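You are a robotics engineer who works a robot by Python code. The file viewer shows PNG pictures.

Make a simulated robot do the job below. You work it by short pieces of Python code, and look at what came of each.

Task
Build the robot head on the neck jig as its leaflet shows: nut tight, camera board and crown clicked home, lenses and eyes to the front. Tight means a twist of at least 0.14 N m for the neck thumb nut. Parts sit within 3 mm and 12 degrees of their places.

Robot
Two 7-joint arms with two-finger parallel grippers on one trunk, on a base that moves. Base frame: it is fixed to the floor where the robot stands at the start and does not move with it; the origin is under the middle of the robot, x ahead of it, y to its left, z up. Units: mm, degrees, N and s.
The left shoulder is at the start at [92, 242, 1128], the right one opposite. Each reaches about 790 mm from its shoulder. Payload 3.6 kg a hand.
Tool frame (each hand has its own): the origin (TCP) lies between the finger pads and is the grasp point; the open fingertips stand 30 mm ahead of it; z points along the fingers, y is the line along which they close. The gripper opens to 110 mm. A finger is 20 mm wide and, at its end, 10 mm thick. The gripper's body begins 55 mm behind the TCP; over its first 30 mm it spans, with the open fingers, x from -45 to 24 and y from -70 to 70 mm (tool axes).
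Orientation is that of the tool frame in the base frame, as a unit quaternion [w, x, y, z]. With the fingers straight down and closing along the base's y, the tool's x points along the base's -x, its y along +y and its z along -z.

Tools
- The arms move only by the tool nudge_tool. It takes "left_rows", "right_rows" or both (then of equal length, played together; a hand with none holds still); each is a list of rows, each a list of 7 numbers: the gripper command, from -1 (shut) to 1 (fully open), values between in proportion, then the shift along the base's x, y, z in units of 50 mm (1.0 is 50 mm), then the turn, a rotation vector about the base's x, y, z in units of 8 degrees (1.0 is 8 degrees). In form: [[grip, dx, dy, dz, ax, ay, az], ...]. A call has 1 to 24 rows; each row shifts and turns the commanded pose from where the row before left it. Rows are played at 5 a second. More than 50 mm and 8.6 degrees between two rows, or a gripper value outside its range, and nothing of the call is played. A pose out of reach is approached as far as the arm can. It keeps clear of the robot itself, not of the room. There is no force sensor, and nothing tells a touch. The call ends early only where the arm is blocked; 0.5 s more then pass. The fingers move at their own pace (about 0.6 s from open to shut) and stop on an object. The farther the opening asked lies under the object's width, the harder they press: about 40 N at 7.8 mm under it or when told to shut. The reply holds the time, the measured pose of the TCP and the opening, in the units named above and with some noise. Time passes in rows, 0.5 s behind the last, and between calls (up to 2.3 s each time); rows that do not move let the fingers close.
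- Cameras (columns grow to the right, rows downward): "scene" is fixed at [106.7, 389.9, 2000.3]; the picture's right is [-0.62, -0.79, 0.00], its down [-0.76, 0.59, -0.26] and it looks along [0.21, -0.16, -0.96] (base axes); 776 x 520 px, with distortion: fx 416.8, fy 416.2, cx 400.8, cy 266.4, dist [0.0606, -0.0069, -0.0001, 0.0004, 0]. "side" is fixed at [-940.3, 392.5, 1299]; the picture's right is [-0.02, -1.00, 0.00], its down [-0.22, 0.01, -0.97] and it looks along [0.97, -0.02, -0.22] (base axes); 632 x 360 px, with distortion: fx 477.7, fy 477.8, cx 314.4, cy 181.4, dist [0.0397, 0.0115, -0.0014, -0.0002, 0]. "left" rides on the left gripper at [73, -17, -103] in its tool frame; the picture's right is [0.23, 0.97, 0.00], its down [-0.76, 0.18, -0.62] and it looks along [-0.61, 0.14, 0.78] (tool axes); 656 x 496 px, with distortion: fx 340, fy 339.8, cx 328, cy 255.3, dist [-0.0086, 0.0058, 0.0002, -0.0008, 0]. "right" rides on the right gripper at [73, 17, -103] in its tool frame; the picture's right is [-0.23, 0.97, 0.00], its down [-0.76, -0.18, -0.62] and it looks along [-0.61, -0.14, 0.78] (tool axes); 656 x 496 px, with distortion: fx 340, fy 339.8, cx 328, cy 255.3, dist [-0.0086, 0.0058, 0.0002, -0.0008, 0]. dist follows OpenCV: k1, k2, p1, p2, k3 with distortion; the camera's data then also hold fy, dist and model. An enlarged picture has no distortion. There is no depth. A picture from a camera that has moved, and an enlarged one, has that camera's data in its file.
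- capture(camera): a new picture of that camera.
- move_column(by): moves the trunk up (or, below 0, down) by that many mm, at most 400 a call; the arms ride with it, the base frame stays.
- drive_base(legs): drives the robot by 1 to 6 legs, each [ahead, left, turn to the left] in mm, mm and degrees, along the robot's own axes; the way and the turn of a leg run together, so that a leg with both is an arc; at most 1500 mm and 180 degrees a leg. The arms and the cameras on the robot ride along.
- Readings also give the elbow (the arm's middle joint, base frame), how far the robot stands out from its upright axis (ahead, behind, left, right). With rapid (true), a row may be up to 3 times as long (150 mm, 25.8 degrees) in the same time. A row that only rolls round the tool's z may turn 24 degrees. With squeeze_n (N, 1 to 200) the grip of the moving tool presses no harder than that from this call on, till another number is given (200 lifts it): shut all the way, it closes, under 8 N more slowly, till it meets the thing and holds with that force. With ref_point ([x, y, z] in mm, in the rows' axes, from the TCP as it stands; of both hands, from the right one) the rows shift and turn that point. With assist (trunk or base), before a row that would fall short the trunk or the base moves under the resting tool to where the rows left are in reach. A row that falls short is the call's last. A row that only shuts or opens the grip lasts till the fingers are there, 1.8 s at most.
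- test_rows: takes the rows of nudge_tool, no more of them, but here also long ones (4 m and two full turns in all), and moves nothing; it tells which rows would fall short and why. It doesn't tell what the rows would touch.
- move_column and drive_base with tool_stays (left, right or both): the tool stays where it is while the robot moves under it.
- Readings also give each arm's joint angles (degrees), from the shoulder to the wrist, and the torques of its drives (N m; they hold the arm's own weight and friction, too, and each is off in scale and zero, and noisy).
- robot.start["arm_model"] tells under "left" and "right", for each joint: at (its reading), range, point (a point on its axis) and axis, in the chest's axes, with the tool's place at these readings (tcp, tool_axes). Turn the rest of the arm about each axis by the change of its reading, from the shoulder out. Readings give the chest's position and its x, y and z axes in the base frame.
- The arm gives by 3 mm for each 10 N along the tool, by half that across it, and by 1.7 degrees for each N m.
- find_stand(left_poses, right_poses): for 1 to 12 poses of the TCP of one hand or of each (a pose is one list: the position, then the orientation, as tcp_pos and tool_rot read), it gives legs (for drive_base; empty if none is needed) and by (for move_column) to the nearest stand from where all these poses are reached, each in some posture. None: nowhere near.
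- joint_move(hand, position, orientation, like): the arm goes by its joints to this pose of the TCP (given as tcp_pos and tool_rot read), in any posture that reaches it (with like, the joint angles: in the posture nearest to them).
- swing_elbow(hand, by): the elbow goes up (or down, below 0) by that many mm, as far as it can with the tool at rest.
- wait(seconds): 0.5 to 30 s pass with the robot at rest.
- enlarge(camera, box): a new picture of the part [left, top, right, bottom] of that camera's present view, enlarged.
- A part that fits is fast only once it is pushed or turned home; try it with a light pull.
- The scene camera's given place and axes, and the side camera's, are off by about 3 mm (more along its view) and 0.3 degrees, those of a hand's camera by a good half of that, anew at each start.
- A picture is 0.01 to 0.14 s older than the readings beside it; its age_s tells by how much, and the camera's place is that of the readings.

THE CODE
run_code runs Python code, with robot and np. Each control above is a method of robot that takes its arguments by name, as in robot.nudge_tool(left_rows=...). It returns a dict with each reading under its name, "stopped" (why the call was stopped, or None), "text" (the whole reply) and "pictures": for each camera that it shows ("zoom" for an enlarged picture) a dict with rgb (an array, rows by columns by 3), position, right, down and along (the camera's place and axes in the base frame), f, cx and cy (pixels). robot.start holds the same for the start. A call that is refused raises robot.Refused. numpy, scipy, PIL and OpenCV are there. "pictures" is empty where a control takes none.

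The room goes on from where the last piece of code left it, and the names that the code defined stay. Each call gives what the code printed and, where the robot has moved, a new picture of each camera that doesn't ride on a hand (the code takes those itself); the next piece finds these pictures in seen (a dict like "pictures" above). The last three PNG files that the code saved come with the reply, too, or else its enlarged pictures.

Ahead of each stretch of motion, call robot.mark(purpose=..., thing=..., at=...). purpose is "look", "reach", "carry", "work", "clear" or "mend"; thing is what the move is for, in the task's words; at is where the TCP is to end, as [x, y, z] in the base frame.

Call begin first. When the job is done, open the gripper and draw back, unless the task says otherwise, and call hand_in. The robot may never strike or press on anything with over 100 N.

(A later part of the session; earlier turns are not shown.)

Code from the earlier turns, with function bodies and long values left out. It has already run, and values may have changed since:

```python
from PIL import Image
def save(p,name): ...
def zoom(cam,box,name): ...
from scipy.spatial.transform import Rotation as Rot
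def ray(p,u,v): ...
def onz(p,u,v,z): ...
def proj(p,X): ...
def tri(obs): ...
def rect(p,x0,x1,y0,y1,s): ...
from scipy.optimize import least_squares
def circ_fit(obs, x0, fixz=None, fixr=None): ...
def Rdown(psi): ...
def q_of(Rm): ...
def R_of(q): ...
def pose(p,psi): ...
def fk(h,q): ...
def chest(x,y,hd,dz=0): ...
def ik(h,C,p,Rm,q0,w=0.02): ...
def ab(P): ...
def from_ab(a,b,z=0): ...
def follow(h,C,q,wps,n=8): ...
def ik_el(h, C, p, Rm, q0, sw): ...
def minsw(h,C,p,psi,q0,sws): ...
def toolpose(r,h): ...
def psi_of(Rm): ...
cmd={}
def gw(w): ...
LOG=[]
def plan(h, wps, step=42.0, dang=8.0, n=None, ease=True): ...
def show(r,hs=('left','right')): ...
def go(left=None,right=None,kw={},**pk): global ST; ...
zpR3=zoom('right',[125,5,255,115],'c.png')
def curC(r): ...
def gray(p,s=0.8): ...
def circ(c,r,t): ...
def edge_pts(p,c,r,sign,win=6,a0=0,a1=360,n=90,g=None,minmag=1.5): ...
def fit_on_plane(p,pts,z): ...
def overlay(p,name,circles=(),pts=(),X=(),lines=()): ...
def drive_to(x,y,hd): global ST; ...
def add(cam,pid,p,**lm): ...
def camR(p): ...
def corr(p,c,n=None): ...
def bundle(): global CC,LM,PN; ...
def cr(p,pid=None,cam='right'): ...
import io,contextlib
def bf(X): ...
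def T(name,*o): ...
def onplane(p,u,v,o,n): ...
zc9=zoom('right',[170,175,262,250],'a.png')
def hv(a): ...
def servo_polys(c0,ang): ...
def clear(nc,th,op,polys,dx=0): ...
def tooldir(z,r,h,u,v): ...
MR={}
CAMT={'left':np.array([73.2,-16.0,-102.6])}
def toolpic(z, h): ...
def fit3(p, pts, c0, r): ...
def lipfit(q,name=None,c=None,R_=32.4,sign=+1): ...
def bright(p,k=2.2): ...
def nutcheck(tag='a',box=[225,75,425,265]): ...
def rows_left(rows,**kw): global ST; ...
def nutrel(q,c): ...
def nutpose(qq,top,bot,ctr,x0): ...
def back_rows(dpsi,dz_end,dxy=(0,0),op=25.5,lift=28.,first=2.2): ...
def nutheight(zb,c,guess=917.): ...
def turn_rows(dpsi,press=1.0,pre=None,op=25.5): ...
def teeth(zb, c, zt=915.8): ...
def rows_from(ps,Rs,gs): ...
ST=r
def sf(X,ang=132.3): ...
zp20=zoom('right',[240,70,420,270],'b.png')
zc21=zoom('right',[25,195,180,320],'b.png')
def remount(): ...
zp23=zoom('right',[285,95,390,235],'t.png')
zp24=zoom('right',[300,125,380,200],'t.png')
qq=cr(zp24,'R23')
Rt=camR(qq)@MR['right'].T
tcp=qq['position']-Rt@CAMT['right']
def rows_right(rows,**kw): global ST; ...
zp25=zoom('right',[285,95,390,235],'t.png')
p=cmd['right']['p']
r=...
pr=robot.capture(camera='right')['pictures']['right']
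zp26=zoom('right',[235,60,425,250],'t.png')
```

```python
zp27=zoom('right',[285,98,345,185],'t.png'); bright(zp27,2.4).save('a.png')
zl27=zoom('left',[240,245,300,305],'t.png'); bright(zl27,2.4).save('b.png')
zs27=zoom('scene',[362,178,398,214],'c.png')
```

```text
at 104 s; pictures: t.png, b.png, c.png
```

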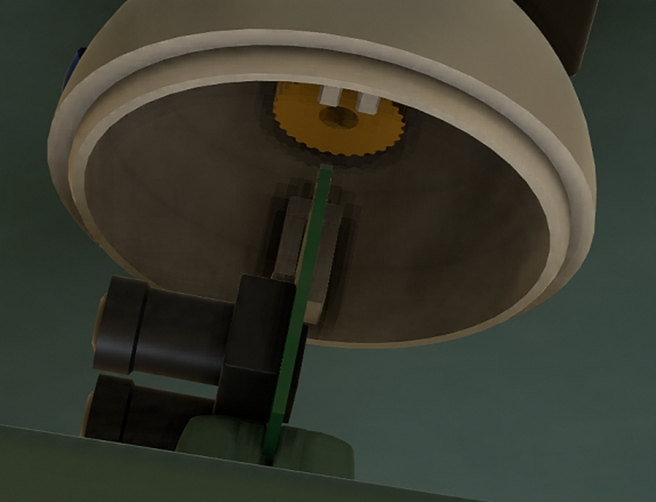

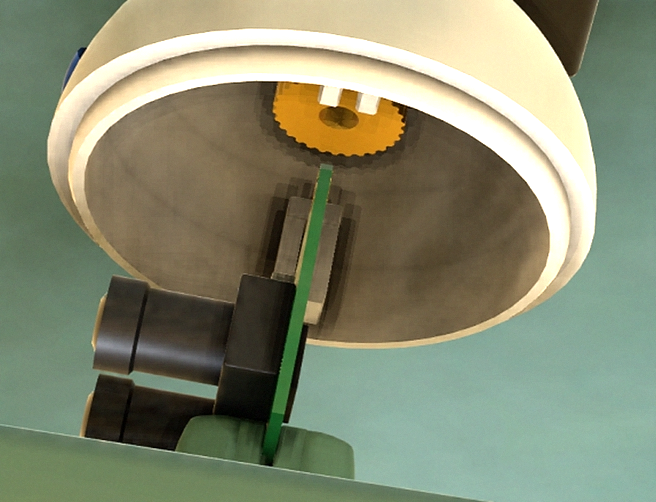

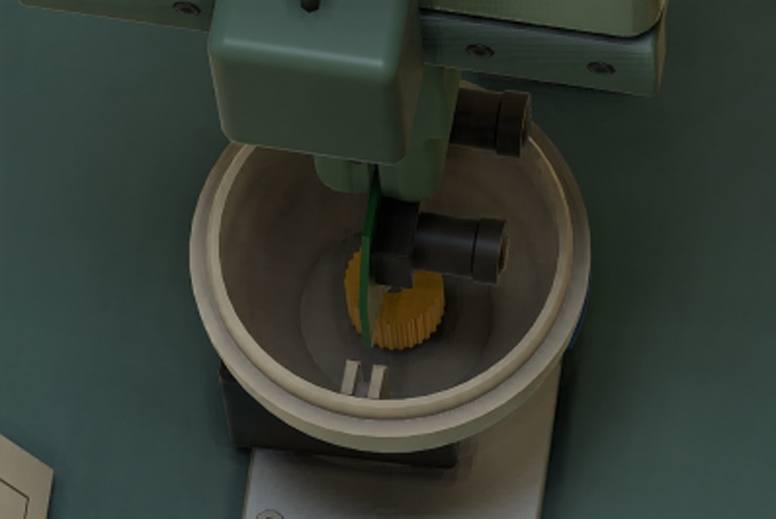

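```python
bright(zp27,2.4).save('a.png')
im=Image.fromarray(zs27['rgb']).crop((320,160,440,410)).resize((480,1000),Image.BICUBIC); Image.fromarray(np.clip(np.array(im)*1.8,0,255).astype(np.uint8)).save('b.png')
```

```text
at 104 s; pictures: a.png, b.png
```

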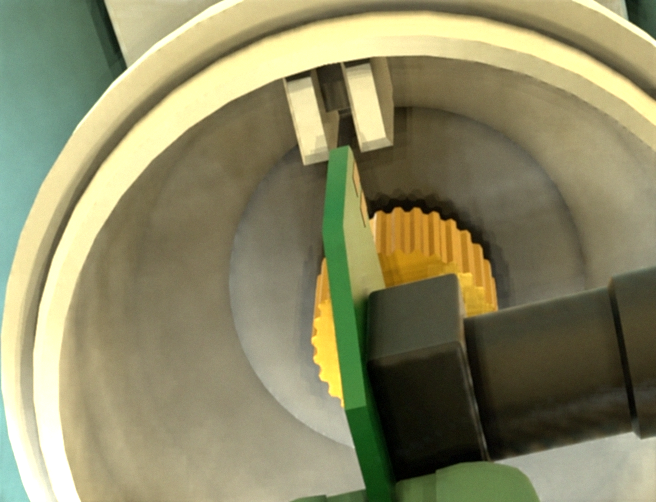

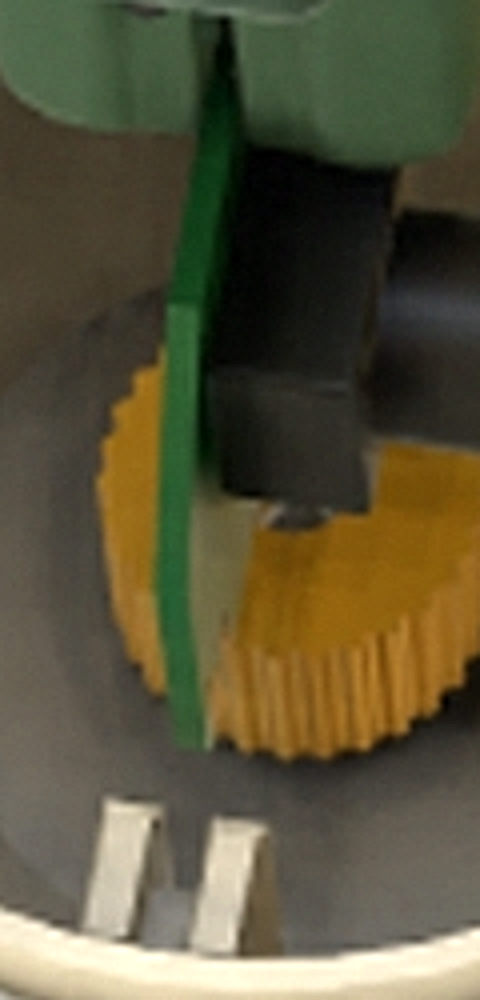

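```python
def anchor(z,cam,c0=None,m=None,zref=None):
    q=corr(z,CC[cam]); best=None
    if m is not None: starts=[fit3(q,m,[524,129,934],32.4)[0]]
    else: starts=[np.array([524.5+dx,128.9+dy,934.5+dz]) for dz in (0,-1.5,1.5) for dx,dy in [(0,0),(1.2,0),(-1.2,0),(0,1.2),(0,-1.2)]]
    for s in starts:
        try: c,e,n=lipfit(q,None,s)
        except Exception: continue
        if best is None or n>best[2]: best=(c,e,n)
    print(cam,'lip',best[0],best[2]); return best[0]-[0,0,934.1]
def shifted(z,cam,off): q=corr(z,CC[cam]); q['position']=q['position']-off; return q
oR=anchor(zp26,'right'); oL=anchor(zl27,'left',m=[(85,185),(549,235),(290,80),(400,342),(130,110),(470,135)]); oS=anchor(zs27,'scene',m=[(219,250),(558,255),(385,399),(260,352),(515,350)])
QR=shifted(zp27,'right',oR); QL=shifted(zl27,'left',oL); QS=shifted(zs27,'scene',oS)
SA=132.7; s1v=np.r_[hv(SA),0]; s2v=np.r_[hv(SA+90),0]
def sfm(X): return np.array([X@s1v,X@s2v,X[2]])
print('far bottom',sfm(tri([(QL,326,169),(QS,368,346.3)])[0]),'far chamfer',sfm(tri([(QL,297,322),(QS,363,302.5)])[0]),'far top',sfm(tri([(QL,276,421),(QS,365.3,236.3)])[0]))
print('near slot',sfm(onz(QR,342,155,931.2)),sfm(onz(QR,336,110,931.2)),'far slot',sfm(onz(QL,348,108,931.2)),sfm(onz(QS,366.5,362,931.2)))
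Rt=camR(QR)@MR['right'].T; tcpR=QR['position']-Rt@CAMT['right']; print('tcp',sfm(tcpR),psi_of(Rt))
def bpts(x):
    Rm=Rot.from_euler('zyx',[x[3],x[4],x[5]],degrees=True).as_matrix(); w,h,hc,wt=x[6:10]
    L_={'nb':(-w,0,-h),'fb':(w,0,-h),'nc':(-w,0,-hc),'fc':(w,0,-hc),'nt':(-wt,0,0),'ft':(wt,0,0)}
    B=np.stack([s1v,s2v,[0,0,1]],1)
    return {k:B@(Rm@np.array(v)+x[:3]) for k,v in L_.items()}
ob=[(QR,'nb',339,149.5,1.5),(QR,'nc',333,227,2),(QR,'nt',356,408,1.5),(QL,'fb',326,169,1.5),(QL,'ft',276,421,3),(QS,'fb',368,346.3,1.5),(QS,'fc',363,302.5,3),(QS,'ft',365.3,236.3,1.5)]
def res(x):
    P=bpts(x); return np.r_[np.concatenate([(proj(q,P[k])[0]-[u,v])/s for q,k,u,v,s in ob]),x[4]/1.,(x[9]-18.7)/.3,(x[6]-27.4)/.4]
s=least_squares(res,[0,0,975,0,0,0,27.4,32,14,18.7]); print(s.x,s.fun)
for k,v in bpts(s.x).items(): print(k,sfm(v))
```

```text
right lip [524.79 129.08 934.46] 109
left lip [523.09 130.37 934.87] 134
scene lip [521.93 130.48 938.79] 100
far bottom [ 25.42   0.87 942.43] far chamfer [ 27.45   1.15 967.08] far top [ 18.66   0.83 976.59]
near slot [-24.06  -0.2  931.2 ] [-27.84   0.23 931.2 ] far slot [ 24.01  -0.47 931.2 ] [ 23.85  -0.25 931.2 ]
tcp [  -1.49    0.44 1000.24] -47.287346332822096
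[ -1.09   0.84 975.81   0.03   0.03  -0.    26.88  33.04  14.52  19.02] [ 0.06 -0.38  0.1   0.42 -0.17  0.06 -0.02  0.43 -0.09 -0.96 -0.35  0.62
 -0.15  1.32  0.46 -1.29  0.03  1.05 -1.3 ]
nb [-27.99   0.83 942.79]
fb [ 25.77   0.85 942.76]
nc [-27.98   0.83 961.31]
fc [ 25.78   0.85 961.28]
nt [-20.11   0.83 975.82]
ft [ 17.92   0.85 975.8 ]
at 104 s; pictures: none, as the robot has not moved
```

```python
BREL=s.x[:3]-sfm(tcpR)   # board top centre relative to my camera-based TCP
def boardcheck():
    z=robot.enlarge(camera='right',box=[225,60,435,275])['pictures']['zoom']
    o=anchor(z,'right'); q=shifted(z,'right',o); Rt=camR(q)@MR['right'].T; t=sfm(q['position']-Rt@CAMT['right'])
    b=t+BREL; print('board centre along %.2f across %.2f bottom z %.2f  psi %.2f'%(b[0],b[1],b[2]-33.04,psi_of(Rt)))
    z1=robot.enlarge(camera='right',box=[285,98,345,185])['pictures']['zoom']; z2=robot.enlarge(camera='left',box=[240,245,300,305])['pictures']['zoom']
    bright(z1,2.4).save('a.png'); bright(z2,2.2).save('b.png')
    return b,z1,z2
d=1.1*s1v-0.95*s2v; p=cmd['right']['p']
r=go(right=[(p+d+[0,0,-4],-47.5,-1),(p+d+[0,0,-9],-47.5,-1)],n=2,ease=False)
b,z1,z2=boardcheck()
```

```text
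t 104.9 stopped None
right tcp [525.3 128.8 990.1] cmd [525.55 129.05 991.  ] psi 312.7/312.5 z [  0.07  -0.41 -57.3 ] w 0.2 
   q [105.9, 31.1, -85.1, 106.5, -124.4, 118.3, 99.3] tq [15.34, -0.13, 6.62, -0.26, -0.29, 0.13, 0.01] elbow ab [ 181.25 -226.46 1149.  ]
right lip [522.68 128.64 933.93] 109
board centre along -0.57 across -0.78 bottom z 933.93  psi -47.26
at 105 s; pictures: scene, side, a.png, b.png
```

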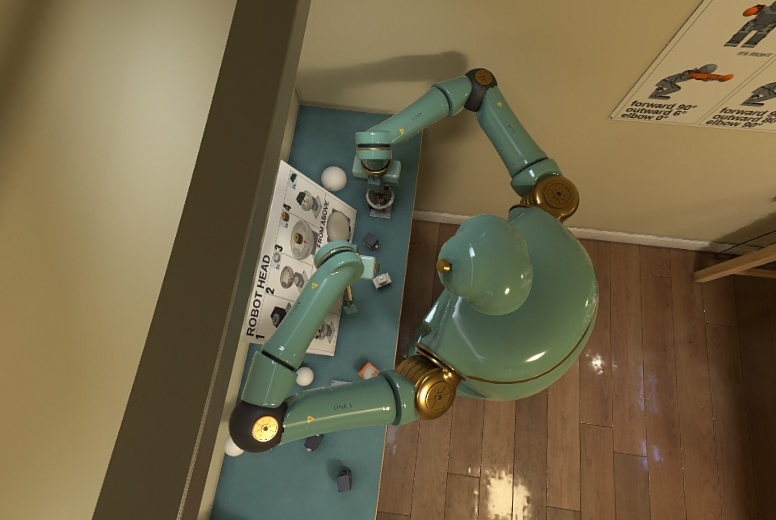

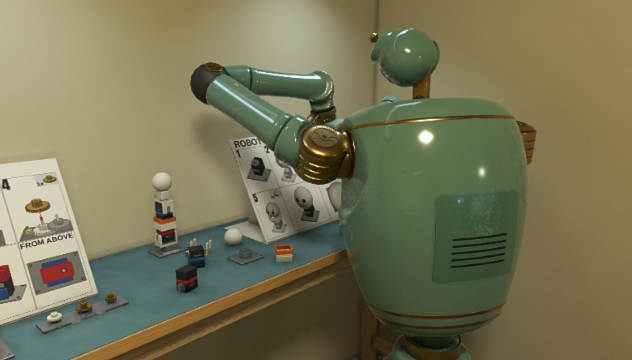

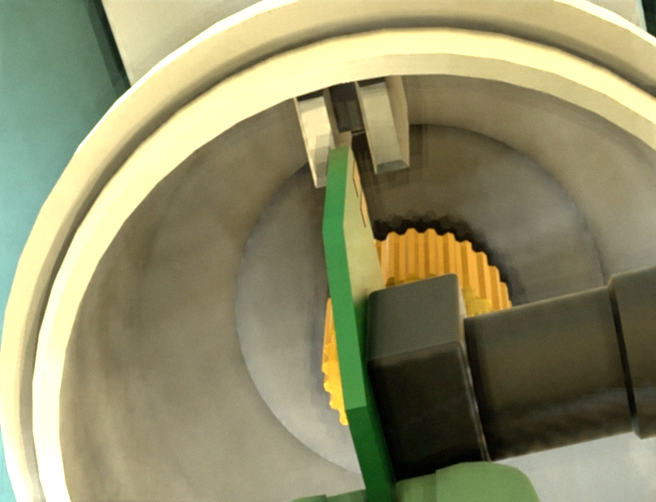

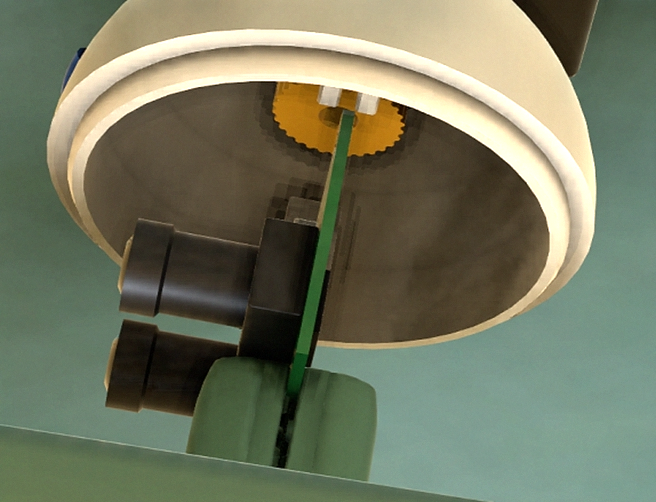

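```python
d=0.55*s1v+0.55*s2v; p=cmd['right']['p']
r=go(right=[(p+d+[0,0,-1.6],-47.5,-1)],n=1,ease=False)
b,z1,z2=boardcheck()
```

```text
t 105.5 stopped None
right tcp [523.9 128.4 990.8] cmd [524.78 129.08 989.4 ] psi 312.7/312.5 z [  0.07  -0.41 -57.3 ] w 0.2 
   q [105.8, 31.0, -85.1, 106.7, -124.5, 118.3, 99.6] tq [14.88, -0.01, 6.66, -0.31, -0.28, 0.12, 0.02] elbow ab [ 176.97 -223.51 1148.5 ]
right lip [523.56 128.47 933.77] 112
board centre along 0.48 across -0.10 bottom z 933.38  psi -47.22
at 106 s; pictures: scene, side, a.png, b.png
```

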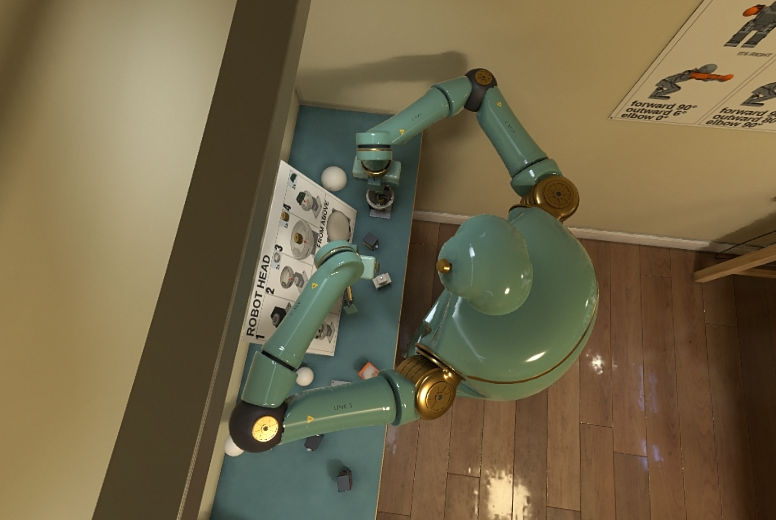

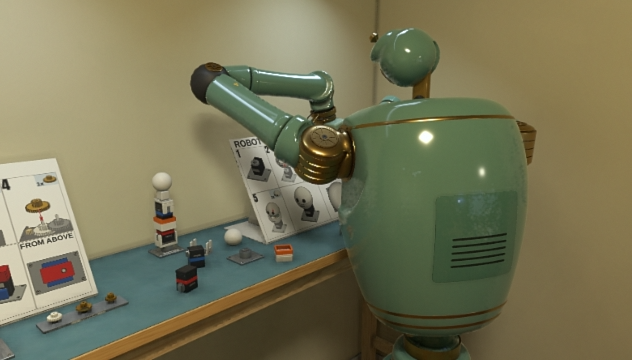

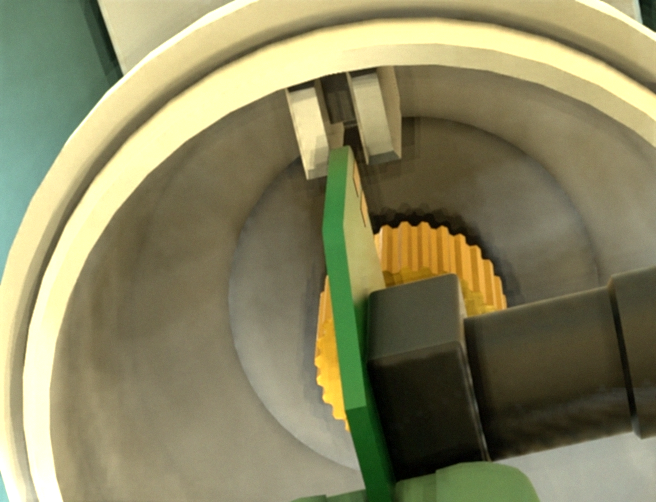

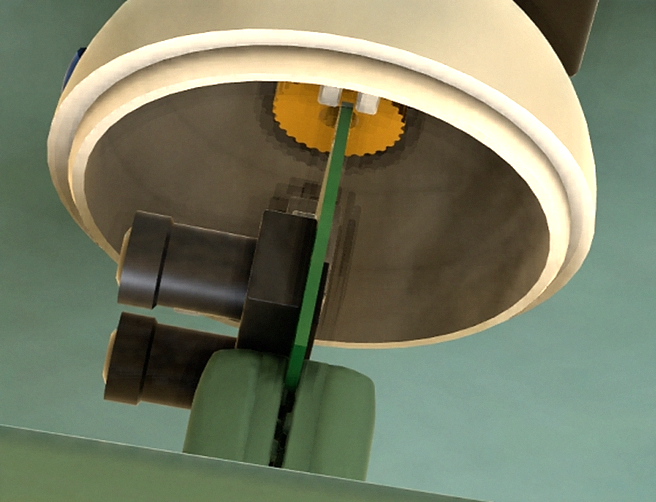

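```python
d=-0.25*s1v; p=cmd['right']['p']
r=go(right=[(p+d+[0,0,-2],-47.5,-1),(p+d+[0,0,-6],-47.5,-1)],n=3,ease=False)
b,z1,z2=boardcheck()
```

```text
t 106.6 stopped None
right tcp [524.5 129.2 983. ] cmd [524.94 128.9  983.4 ] psi 312.6/312.5 z [  0.03  -0.51 -57.3 ] w 0.2 
   q [104.9, 31.0, -85.4, 106.8, -125.0, 117.6, 100.1] tq [14.78, 0.03, 6.46, -0.39, -0.33, 0.12, 0.02] elbow ab [ 180.59 -222.78 1145.3 ]
right lip [524.91 128.47 934.3 ] 107
board centre along 0.61 across -0.19 bottom z 926.35  psi -47.28
at 107 s; pictures: scene, side, a.png, b.png
```

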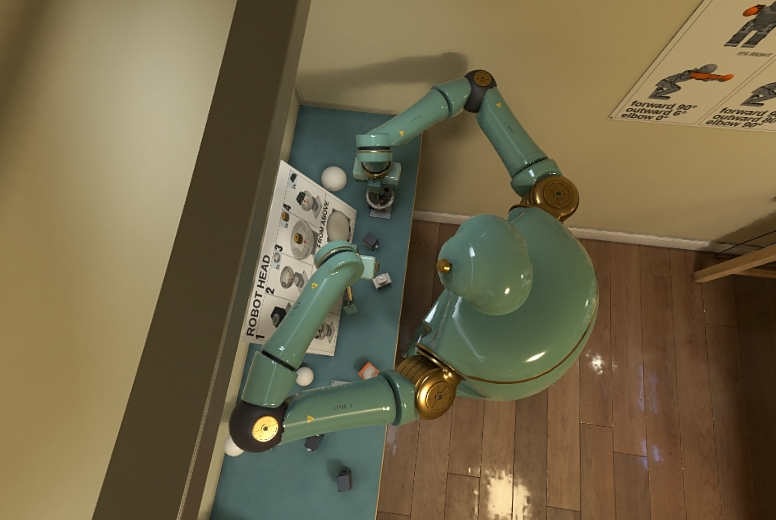

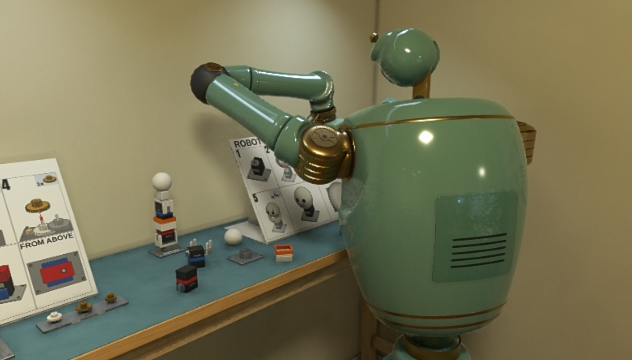

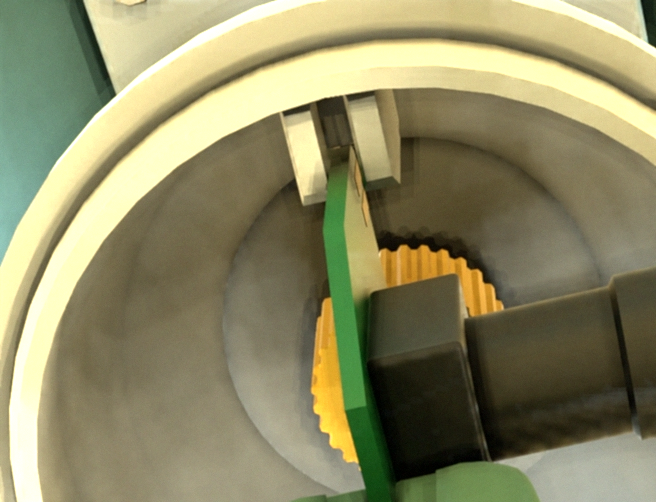

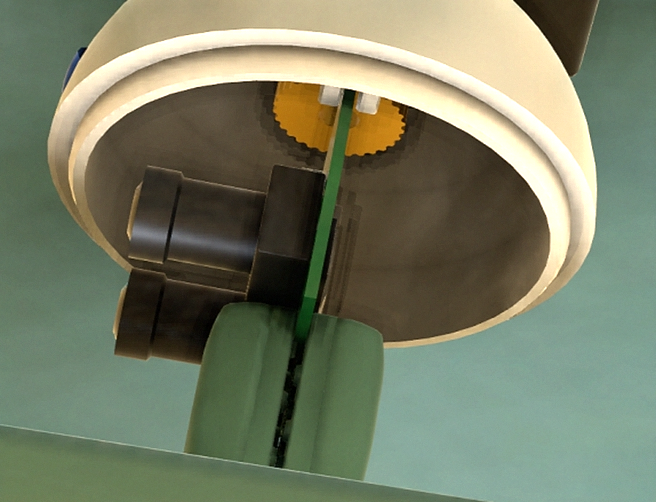

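```python
robot.mark(purpose='work',thing='camera board, click home',at=[525,129,975])
d=-0.4*s1v; p=cmd['right']['p']
r=go(right=[(p+d+[0,0,-3],-47.5,-1),(p+d+[0,0,-10],-47.5,-1)],n=4,ease=False)
b,z1,z2=boardcheck()
```

```text
t 107.6 stopped None
right tcp [524.1 128.2 977.7] cmd [525.22 128.61 973.4 ] psi 312.7/312.5 z [ -0.05  -0.1  -57.3 ] w 0.2 
   q [104.1, 31.3, -85.5, 107.0, -125.4, 116.9, 100.3] tq [10.48, -0.78, 2.66, -0.55, -0.39, -0.27, 0.01] elbow ab [ 181.2  -225.12 1137.5 ]
right lip [524.4  129.35 934.51] 105
board centre along 0.01 across 0.24 bottom z 920.89  psi -47.24
at 108 s; pictures: scene, side, a.png, b.png
```

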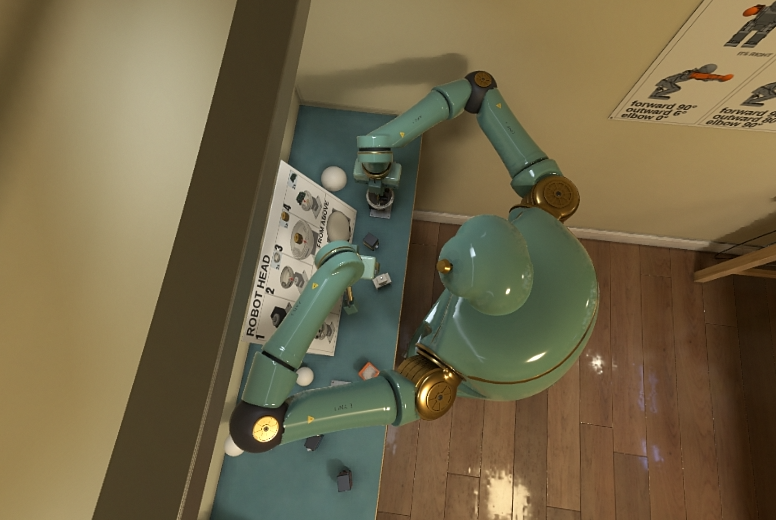

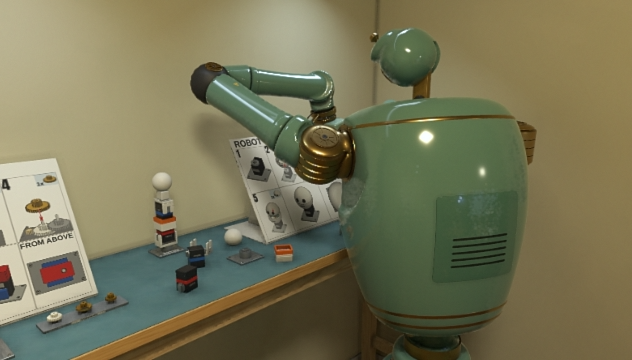

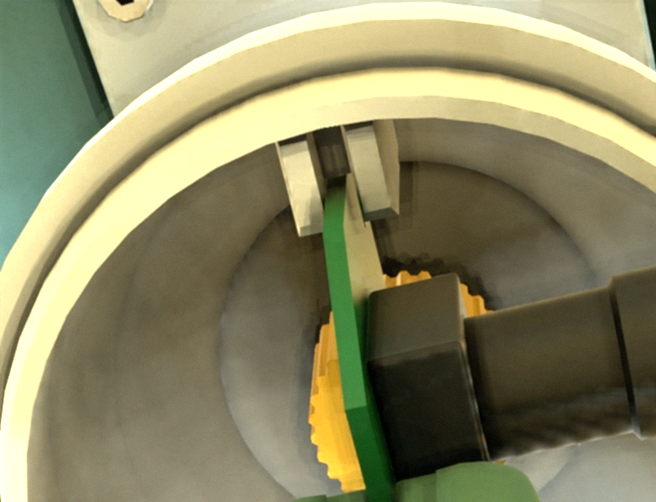

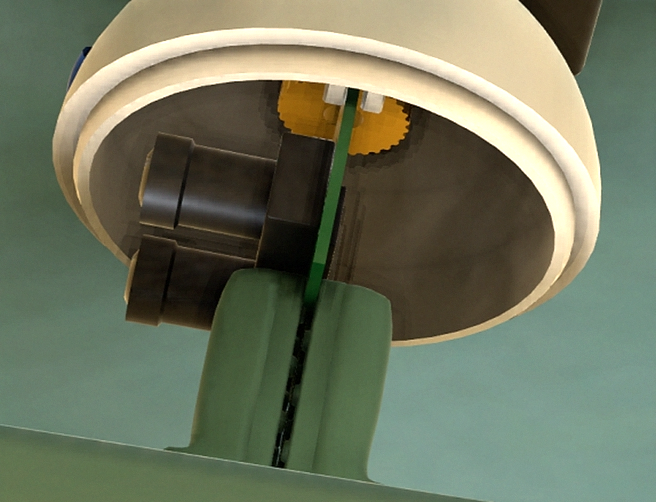

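```python
p=cmd['right']['p']
r=go(right=[(p+[0,0,-3],-47.5,-1)],n=2,ease=False)
b,z1,z2=boardcheck()
```

```text
t 108.2 stopped None
right tcp [524.  127.9 977.7] cmd [525.22 128.61 970.4 ] psi 312.6/312.5 z [  0.2    0.16 -57.3 ] w 0.2 
   q [103.9, 31.6, -85.3, 107.4, -125.6, 116.6, 100.7] tq [7.74, -0.78, 0.61, 0.43, -0.13, 0.09, 0.09] elbow ab [ 180.14 -224.75 1142.2 ]
right lip [524.14 128.76 934.71] 107
board centre along -0.13 across 0.48 bottom z 920.83  psi -47.43
at 108 s; pictures: scene, side, a.png, b.png
```

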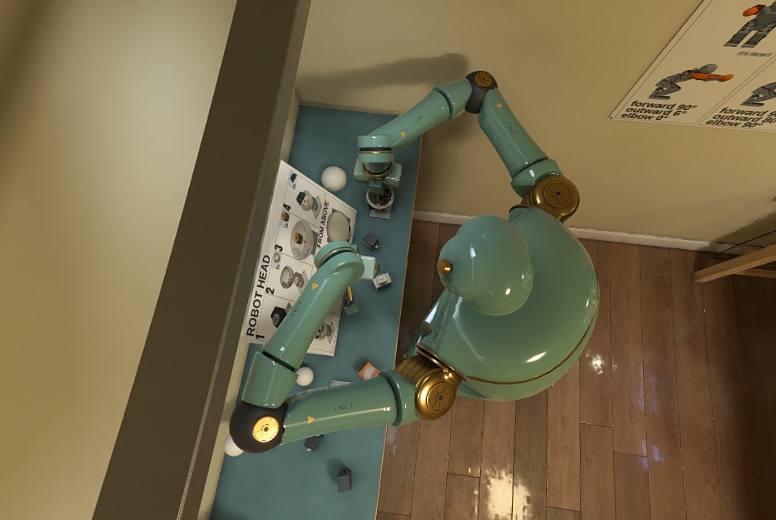

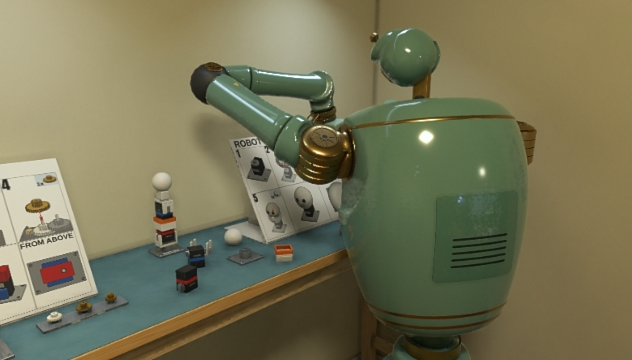

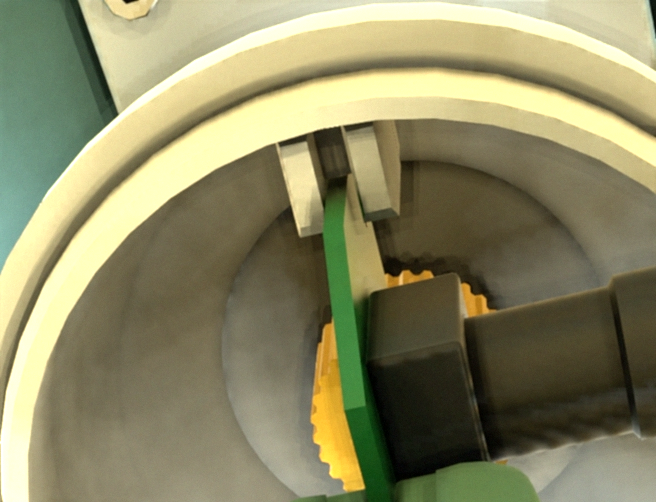

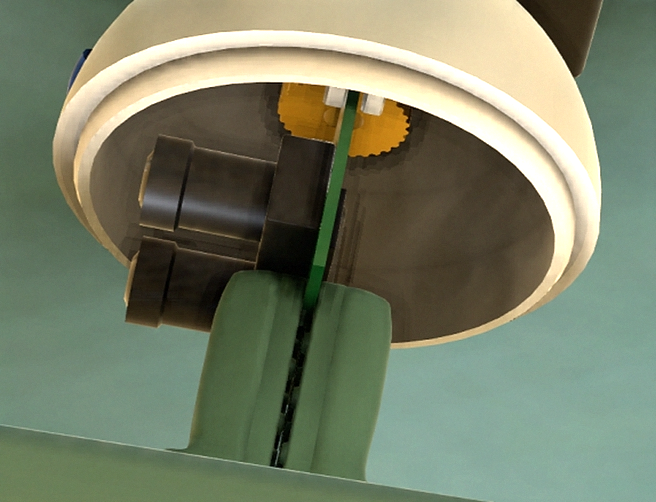

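```python
p=cmd['right']['p']
r=go(right=[(p+[0,0,9.6],-47.5,-1)],n=3,ease=False)
b,z1,z2=boardcheck()
```

```text
t 109.3 stopped None
right tcp [524.6 127.8 980.8] cmd [525.22 128.61 980.  ] psi 312.5/312.5 z [ -0.05  -0.1  -57.3 ] w 0.2 
   q [104.4, 31.4, -85.3, 107.1, -125.2, 117.1, 100.4] tq [15.69, -0.86, 6.66, -0.64, -0.25, 0.19, -0.05] elbow ab [ 180.83 -225.75 1141.3 ]
right lip [523.3  129.38 934.83] 107
board centre along -0.32 across -0.12 bottom z 923.42  psi -47.61
at 109 s; pictures: scene, side, a.png, b.png
```

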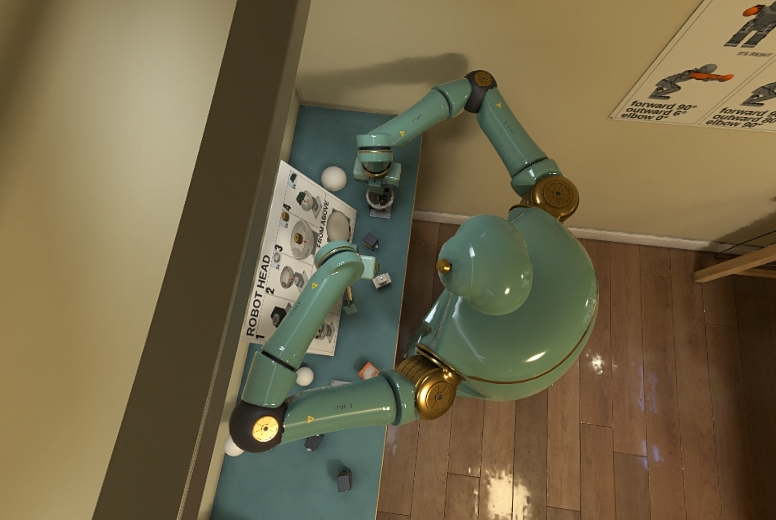

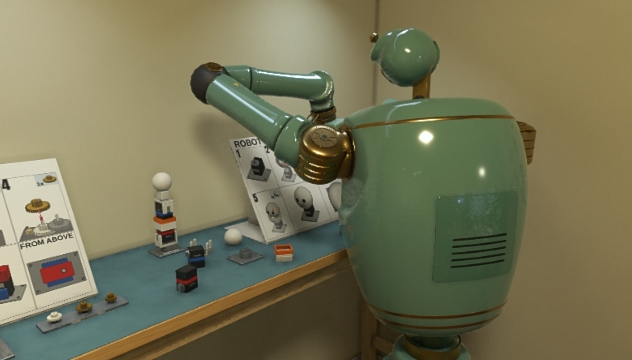

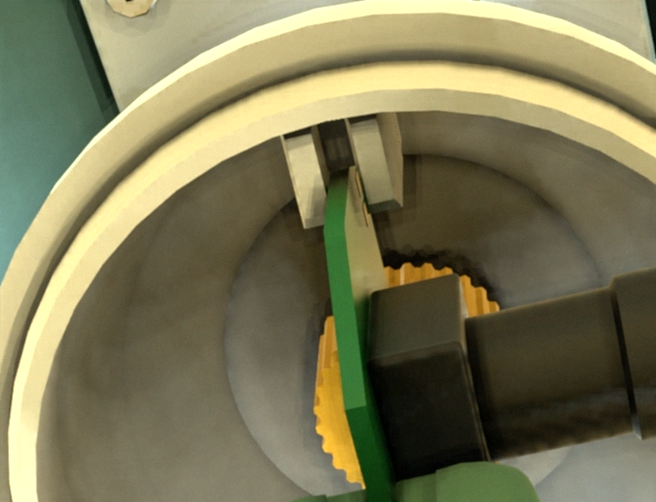

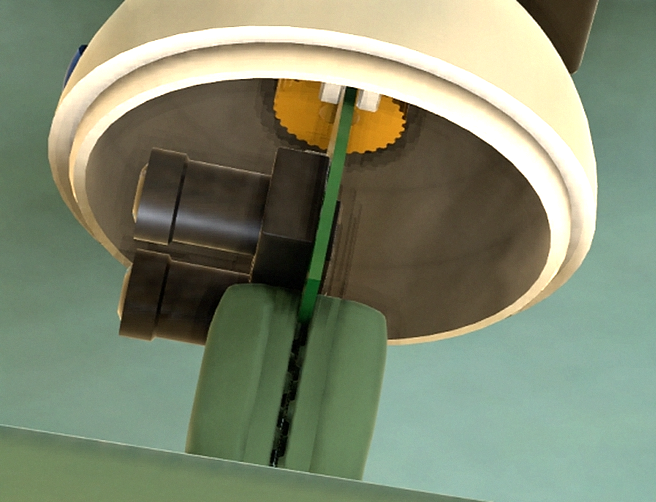

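```python
p=cmd['right']['p']; d=-0.5*s2v+0.2*s1v
r=go(right=[(p+[0,0,-4],-47.4,-1),(p+d+[0,0,-13.8],-47.4,-1)],n=4,ease=False)
b,z1,z2=boardcheck()
```

```text
t 110.3 stopped None
right tcp [526.  127.5 978.2] cmd [525.45 129.09 966.2 ] psi 312.5/312.6 z [  0.3    0.12 -57.3 ] w 0.2 
   q [103.8, 31.4, -85.4, 107.0, -125.7, 116.5, 100.7] tq [4.94, -2.06, -2.11, -0.08, -0.36, -0.26, -0.03] elbow ab [ 179.5  -225.38 1141.3 ]
right lip [523.31 128.41 933.2 ] 108
board centre along -0.51 across -0.33 bottom z 920.34  psi -47.67
at 110 s; pictures: scene, side, a.png, b.png
```

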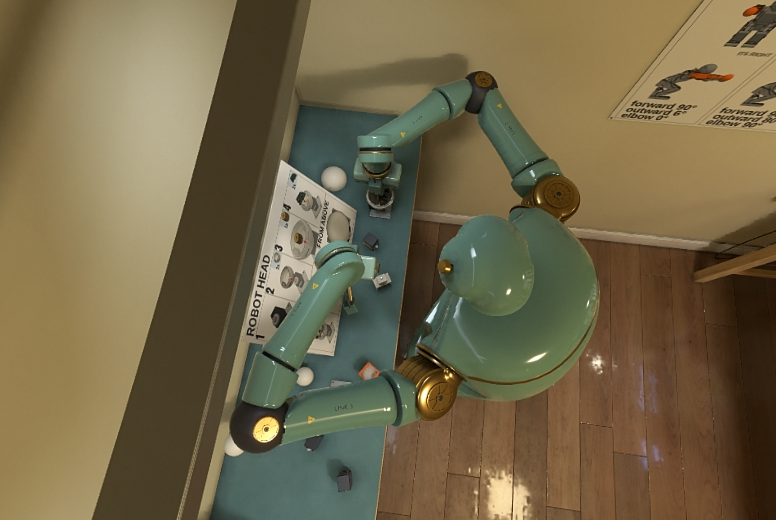

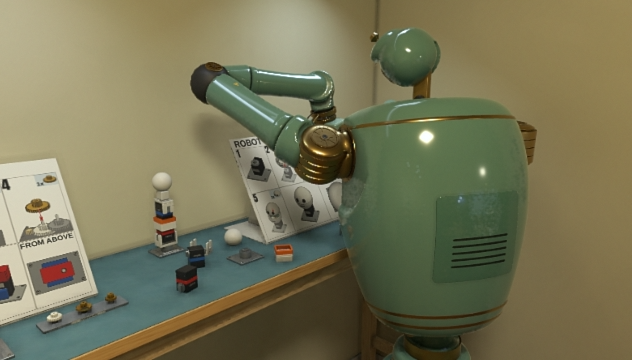

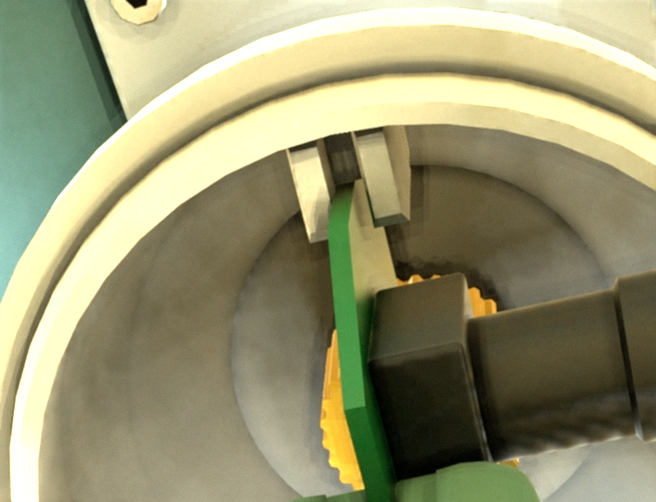

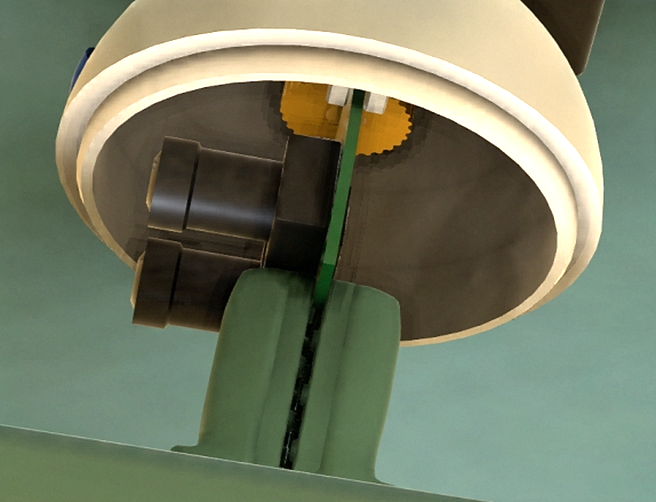

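```python
p=cmd['right']['p']; d=0.3*s2v+0.2*s1v
r=go(right=[(p+d+[0,0,13.2],-47.4,-1)],n=3,ease=False)
b,z1,z2=boardcheck()
```

```text
t 111.3 stopped None
right tcp [525.  128.9 979.7] cmd [525.09 129.04 979.4 ] psi 312.4/312.6 z [  0.06  -0.15 -57.3 ] w 0.2 
   q [104.3, 31.5, -85.3, 107.3, -125.3, 117.0, 100.6] tq [15.27, 0.02, 6.19, -0.41, -0.26, 0.18, 0.0] elbow ab [ 180.12 -226.45 1144.9 ]
right lip [523.   129.12 933.44] 106
board centre along -0.72 across 0.23 bottom z 922.14  psi -47.56
at 111 s; pictures: scene, side, a.png, b.png
```

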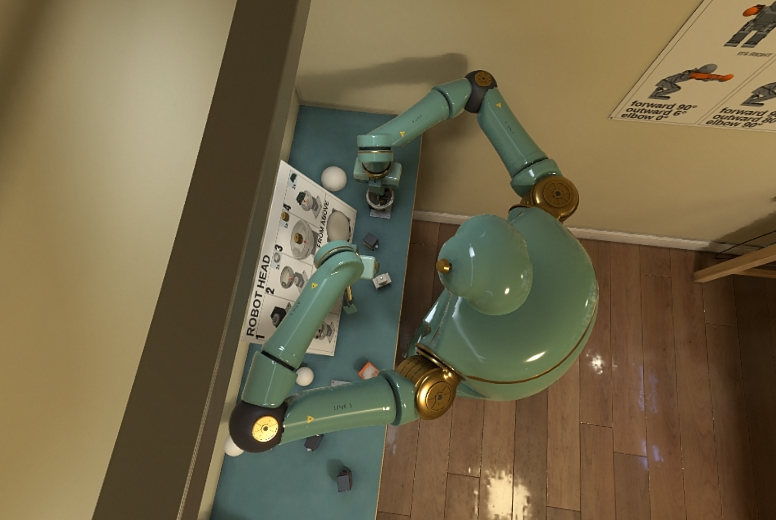

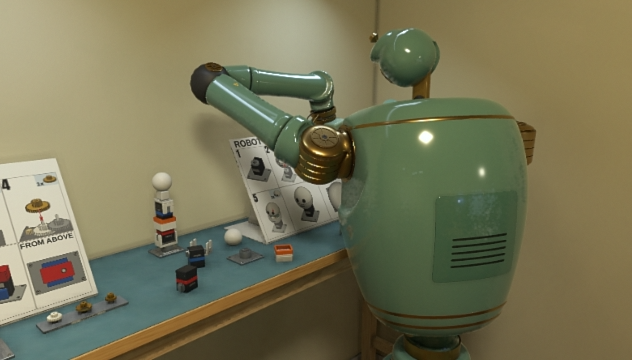

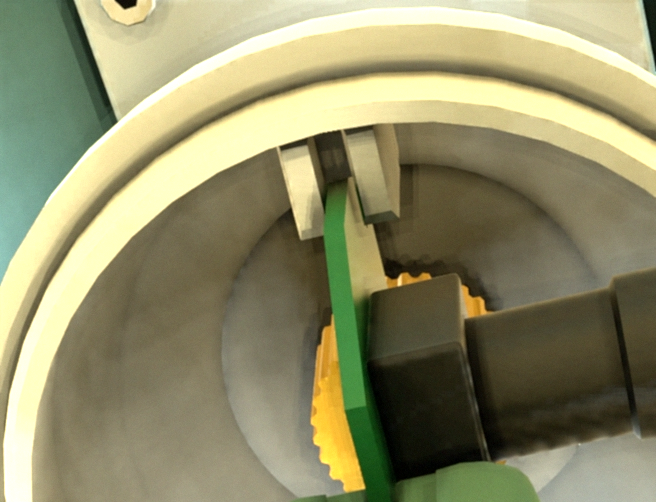

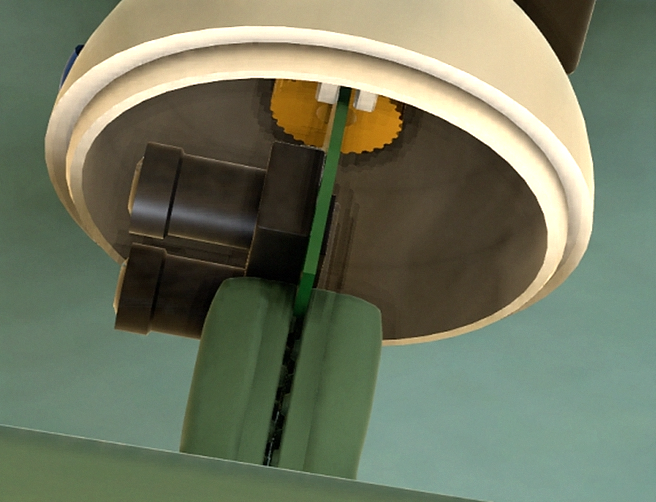

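```python
p=cmd['right']['p']; d=0.55*s1v-0.1*s2v
r=rows_right([[-1,d[0]/50,d[1]/50,-3/50,0,0,0]]+[[-1,0,0,-3.6/50,0,0,0]]*4+[[-1,0,0,0,0,0,0]])
b,z1,z2=boardcheck()
```

```text
t 112.6 stopped None
right tcp [524.7 129.2 977.8] cmd [524.79 129.51 962.  ] psi 312.5/312.6 z [  0.6    0.23 -57.3 ] w 0.2 
   q [103.7, 31.4, -85.4, 107.3, -125.9, 116.4, 101.0] tq [2.86, -2.28, -4.37, 0.21, -0.23, -0.43, -0.06] elbow ab [ 180.98 -225.61 1141.1 ]
right lip [523.51 129.02 934.42] 110
board centre along 0.22 across 0.49 bottom z 919.84  psi -47.59
at 113 s; pictures: scene, side, a.png, b.png
```

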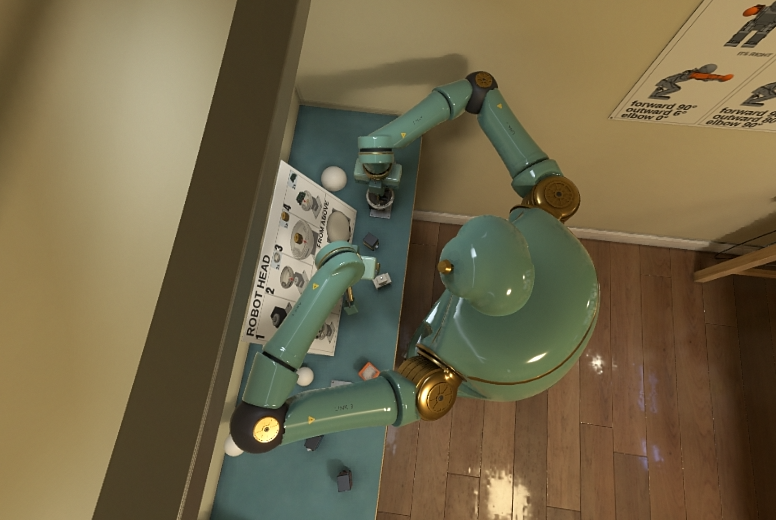

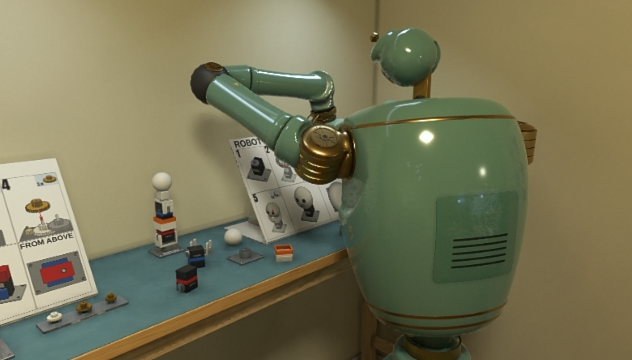

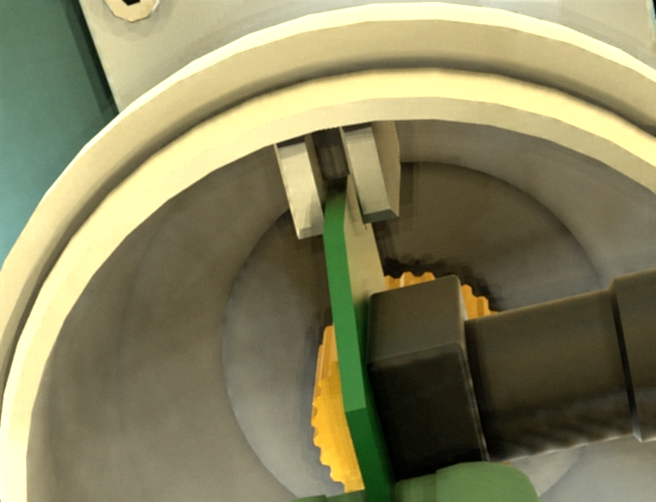

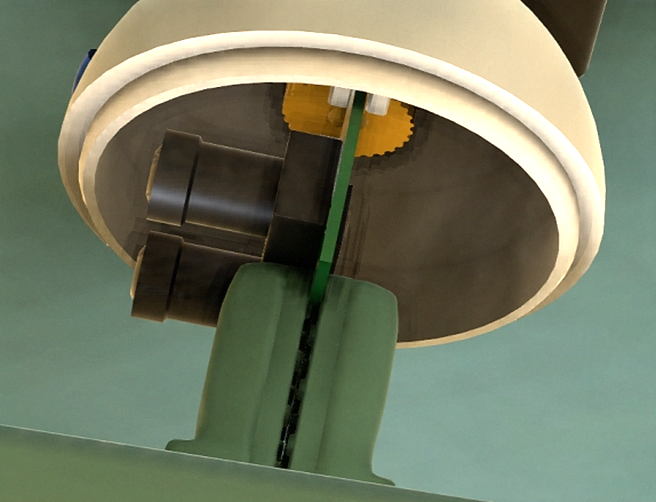

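```python
ZL_press=z2
p=cmd['right']['p']
r=go(right=[(p+[0,0,17.2],-47.4,-1)],n=4,ease=False)
b,z1,z2=boardcheck()
```

```text
t 113.9 stopped None
right tcp [524.9 128.2 980.2] cmd [524.79 129.51 979.2 ] psi 312.4/312.6 z [ -0.09  -0.21 -57.3 ] w 0.2 
   q [104.4, 31.3, -85.4, 107.0, -125.2, 117.1, 100.5] tq [15.47, -1.17, 6.53, -0.88, -0.44, -0.04, -0.04] elbow ab [ 180.16 -223.34 1143.  ]
right lip [523.66 129.31 934.47] 106
board centre along -0.04 across -0.04 bottom z 923.02  psi -47.62
at 114 s; pictures: scene, side, a.png, b.png
```

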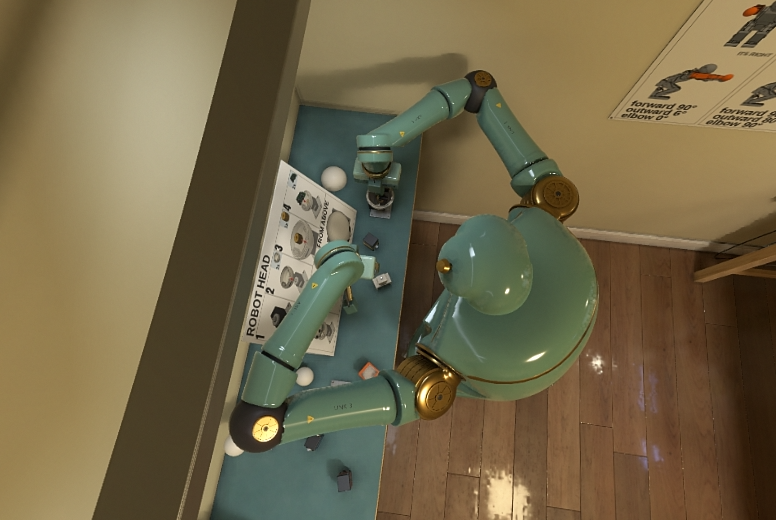

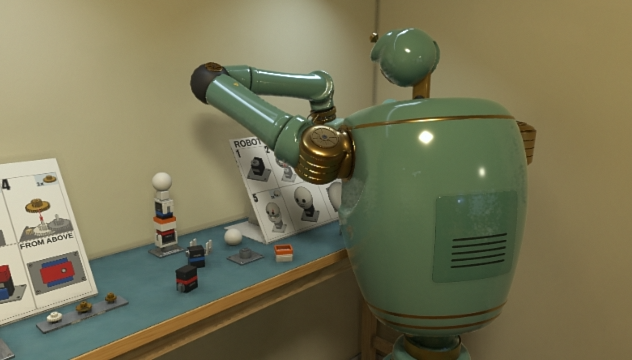

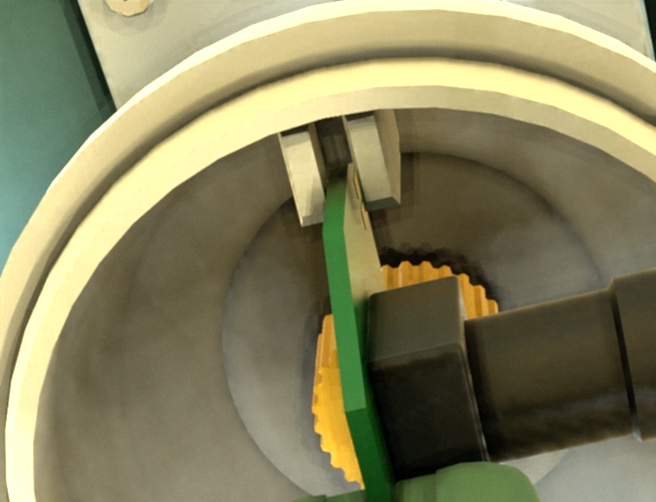

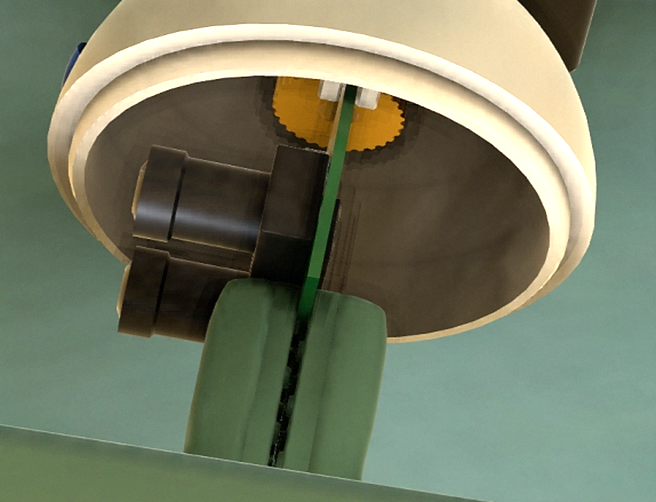

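```python
def jac(h,r):
    q=np.array(r[h+'_joint angles'],float); cR=np.array(r['chest axes']).T; p0,R0_,_=fk(h,q); J=np.zeros((6,7))
    for i in range(7):
        q2=q.copy(); q2[i]+=.01; p1,R1,_=fk(h,q2); J[:3,i]=cR@(p1-p0)/1000/np.radians(.01); J[3:,i]=cR@Rot.from_matrix(R1@R0_.T).as_rotvec()/np.radians(.01)
    return J
LR=[l for l in LOG if l['t']>104]
free=np.mean([l['right_joint torques'] for l in LR if l['t']<107],0); print(free)
def force(l,free,h='right',dz=-.055):
    J=jac(h,l); r_=np.array([0,0,dz]); Jp=J[:3]+np.cross(J[3:].T,r_).T
    w=1/np.array([.4,.5,.3,.3,.08,.08,.04]); F=np.linalg.lstsq(Jp.T*w[:,None],(np.array(l[h+'_joint torques'])-free)*w,rcond=None)[0]; return F
for l in LR: print(l['t'],sfm(force(l,free)))
C9=cr(zc9); C21=cr(zc21,'R20')
print('eye',tri([(C9,270,119),(C21,217,110)]),'eye top/bottom',tri([(C9,268,150),(C21,210,146)]))
print('table',LM['b1'],LM['b3'])
```

```text
[14.96 -0.04  6.5  -0.33 -0.29  0.12  0.01]
104.2 [ 0.11  0.08 -0.52]
104.9 [-0.02  0.02  0.66]
105.5 [ 0.09 -0.03  0.16]
106.6 [-0.18 -0.08 -0.31]
107.6 [  1.06  -1.63 -13.06]
108.2 [  1.12  -0.06 -19.15]
109.3 [0.01 0.19 1.27]
110.3 [  1.62  -1.81 -28.14]
111.3 [-0.29  0.28  0.01]
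112.6 [  2.69  -2.33 -35.  ]
113.9 [ 0.15 -0.93  0.19]
eye (array([701.8 , 159.03, 860.64]), [0.3, 0.3]) eye top/bottom (array([699.71, 161.47, 865.94]), [0.3, 0.3])
table [574.91  72.03 853.04] [623.05  23.87 853.93]
at 114 s; pictures: none, as the robot has not moved
```

```python
r=rows_right([[-1,0,0,-4/50,0,0,0]]+[[-1,0,0,-4.6/50,0,0,0]]*4+[[-1,0,0,0,0,0,0]])
print('force',sfm(force(LOG[-1],free)))
b,z1,z2=boardcheck()
```

```text
t 115.1 stopped None
right tcp [524.7 129.8 975.5] cmd [524.79 129.51 956.8 ] psi 312.2/312.6 z [  0.5    0.28 -57.3 ] w 0.2 
   q [103.7, 31.4, -85.4, 107.1, -126.0, 116.3, 101.0] tq [-2.43, -2.28, -7.36, 0.68, -0.21, -0.69, 0.05] elbow ab [ 183.03 -225.42 1140.  ]
force [  4.04  -3.55 -47.2 ]
right lip [523.71 128.56 934.21] 109
board centre along 0.37 across 0.49 bottom z 919.82  psi -47.76
at 115 s; pictures: scene, side, a.png, b.png
```

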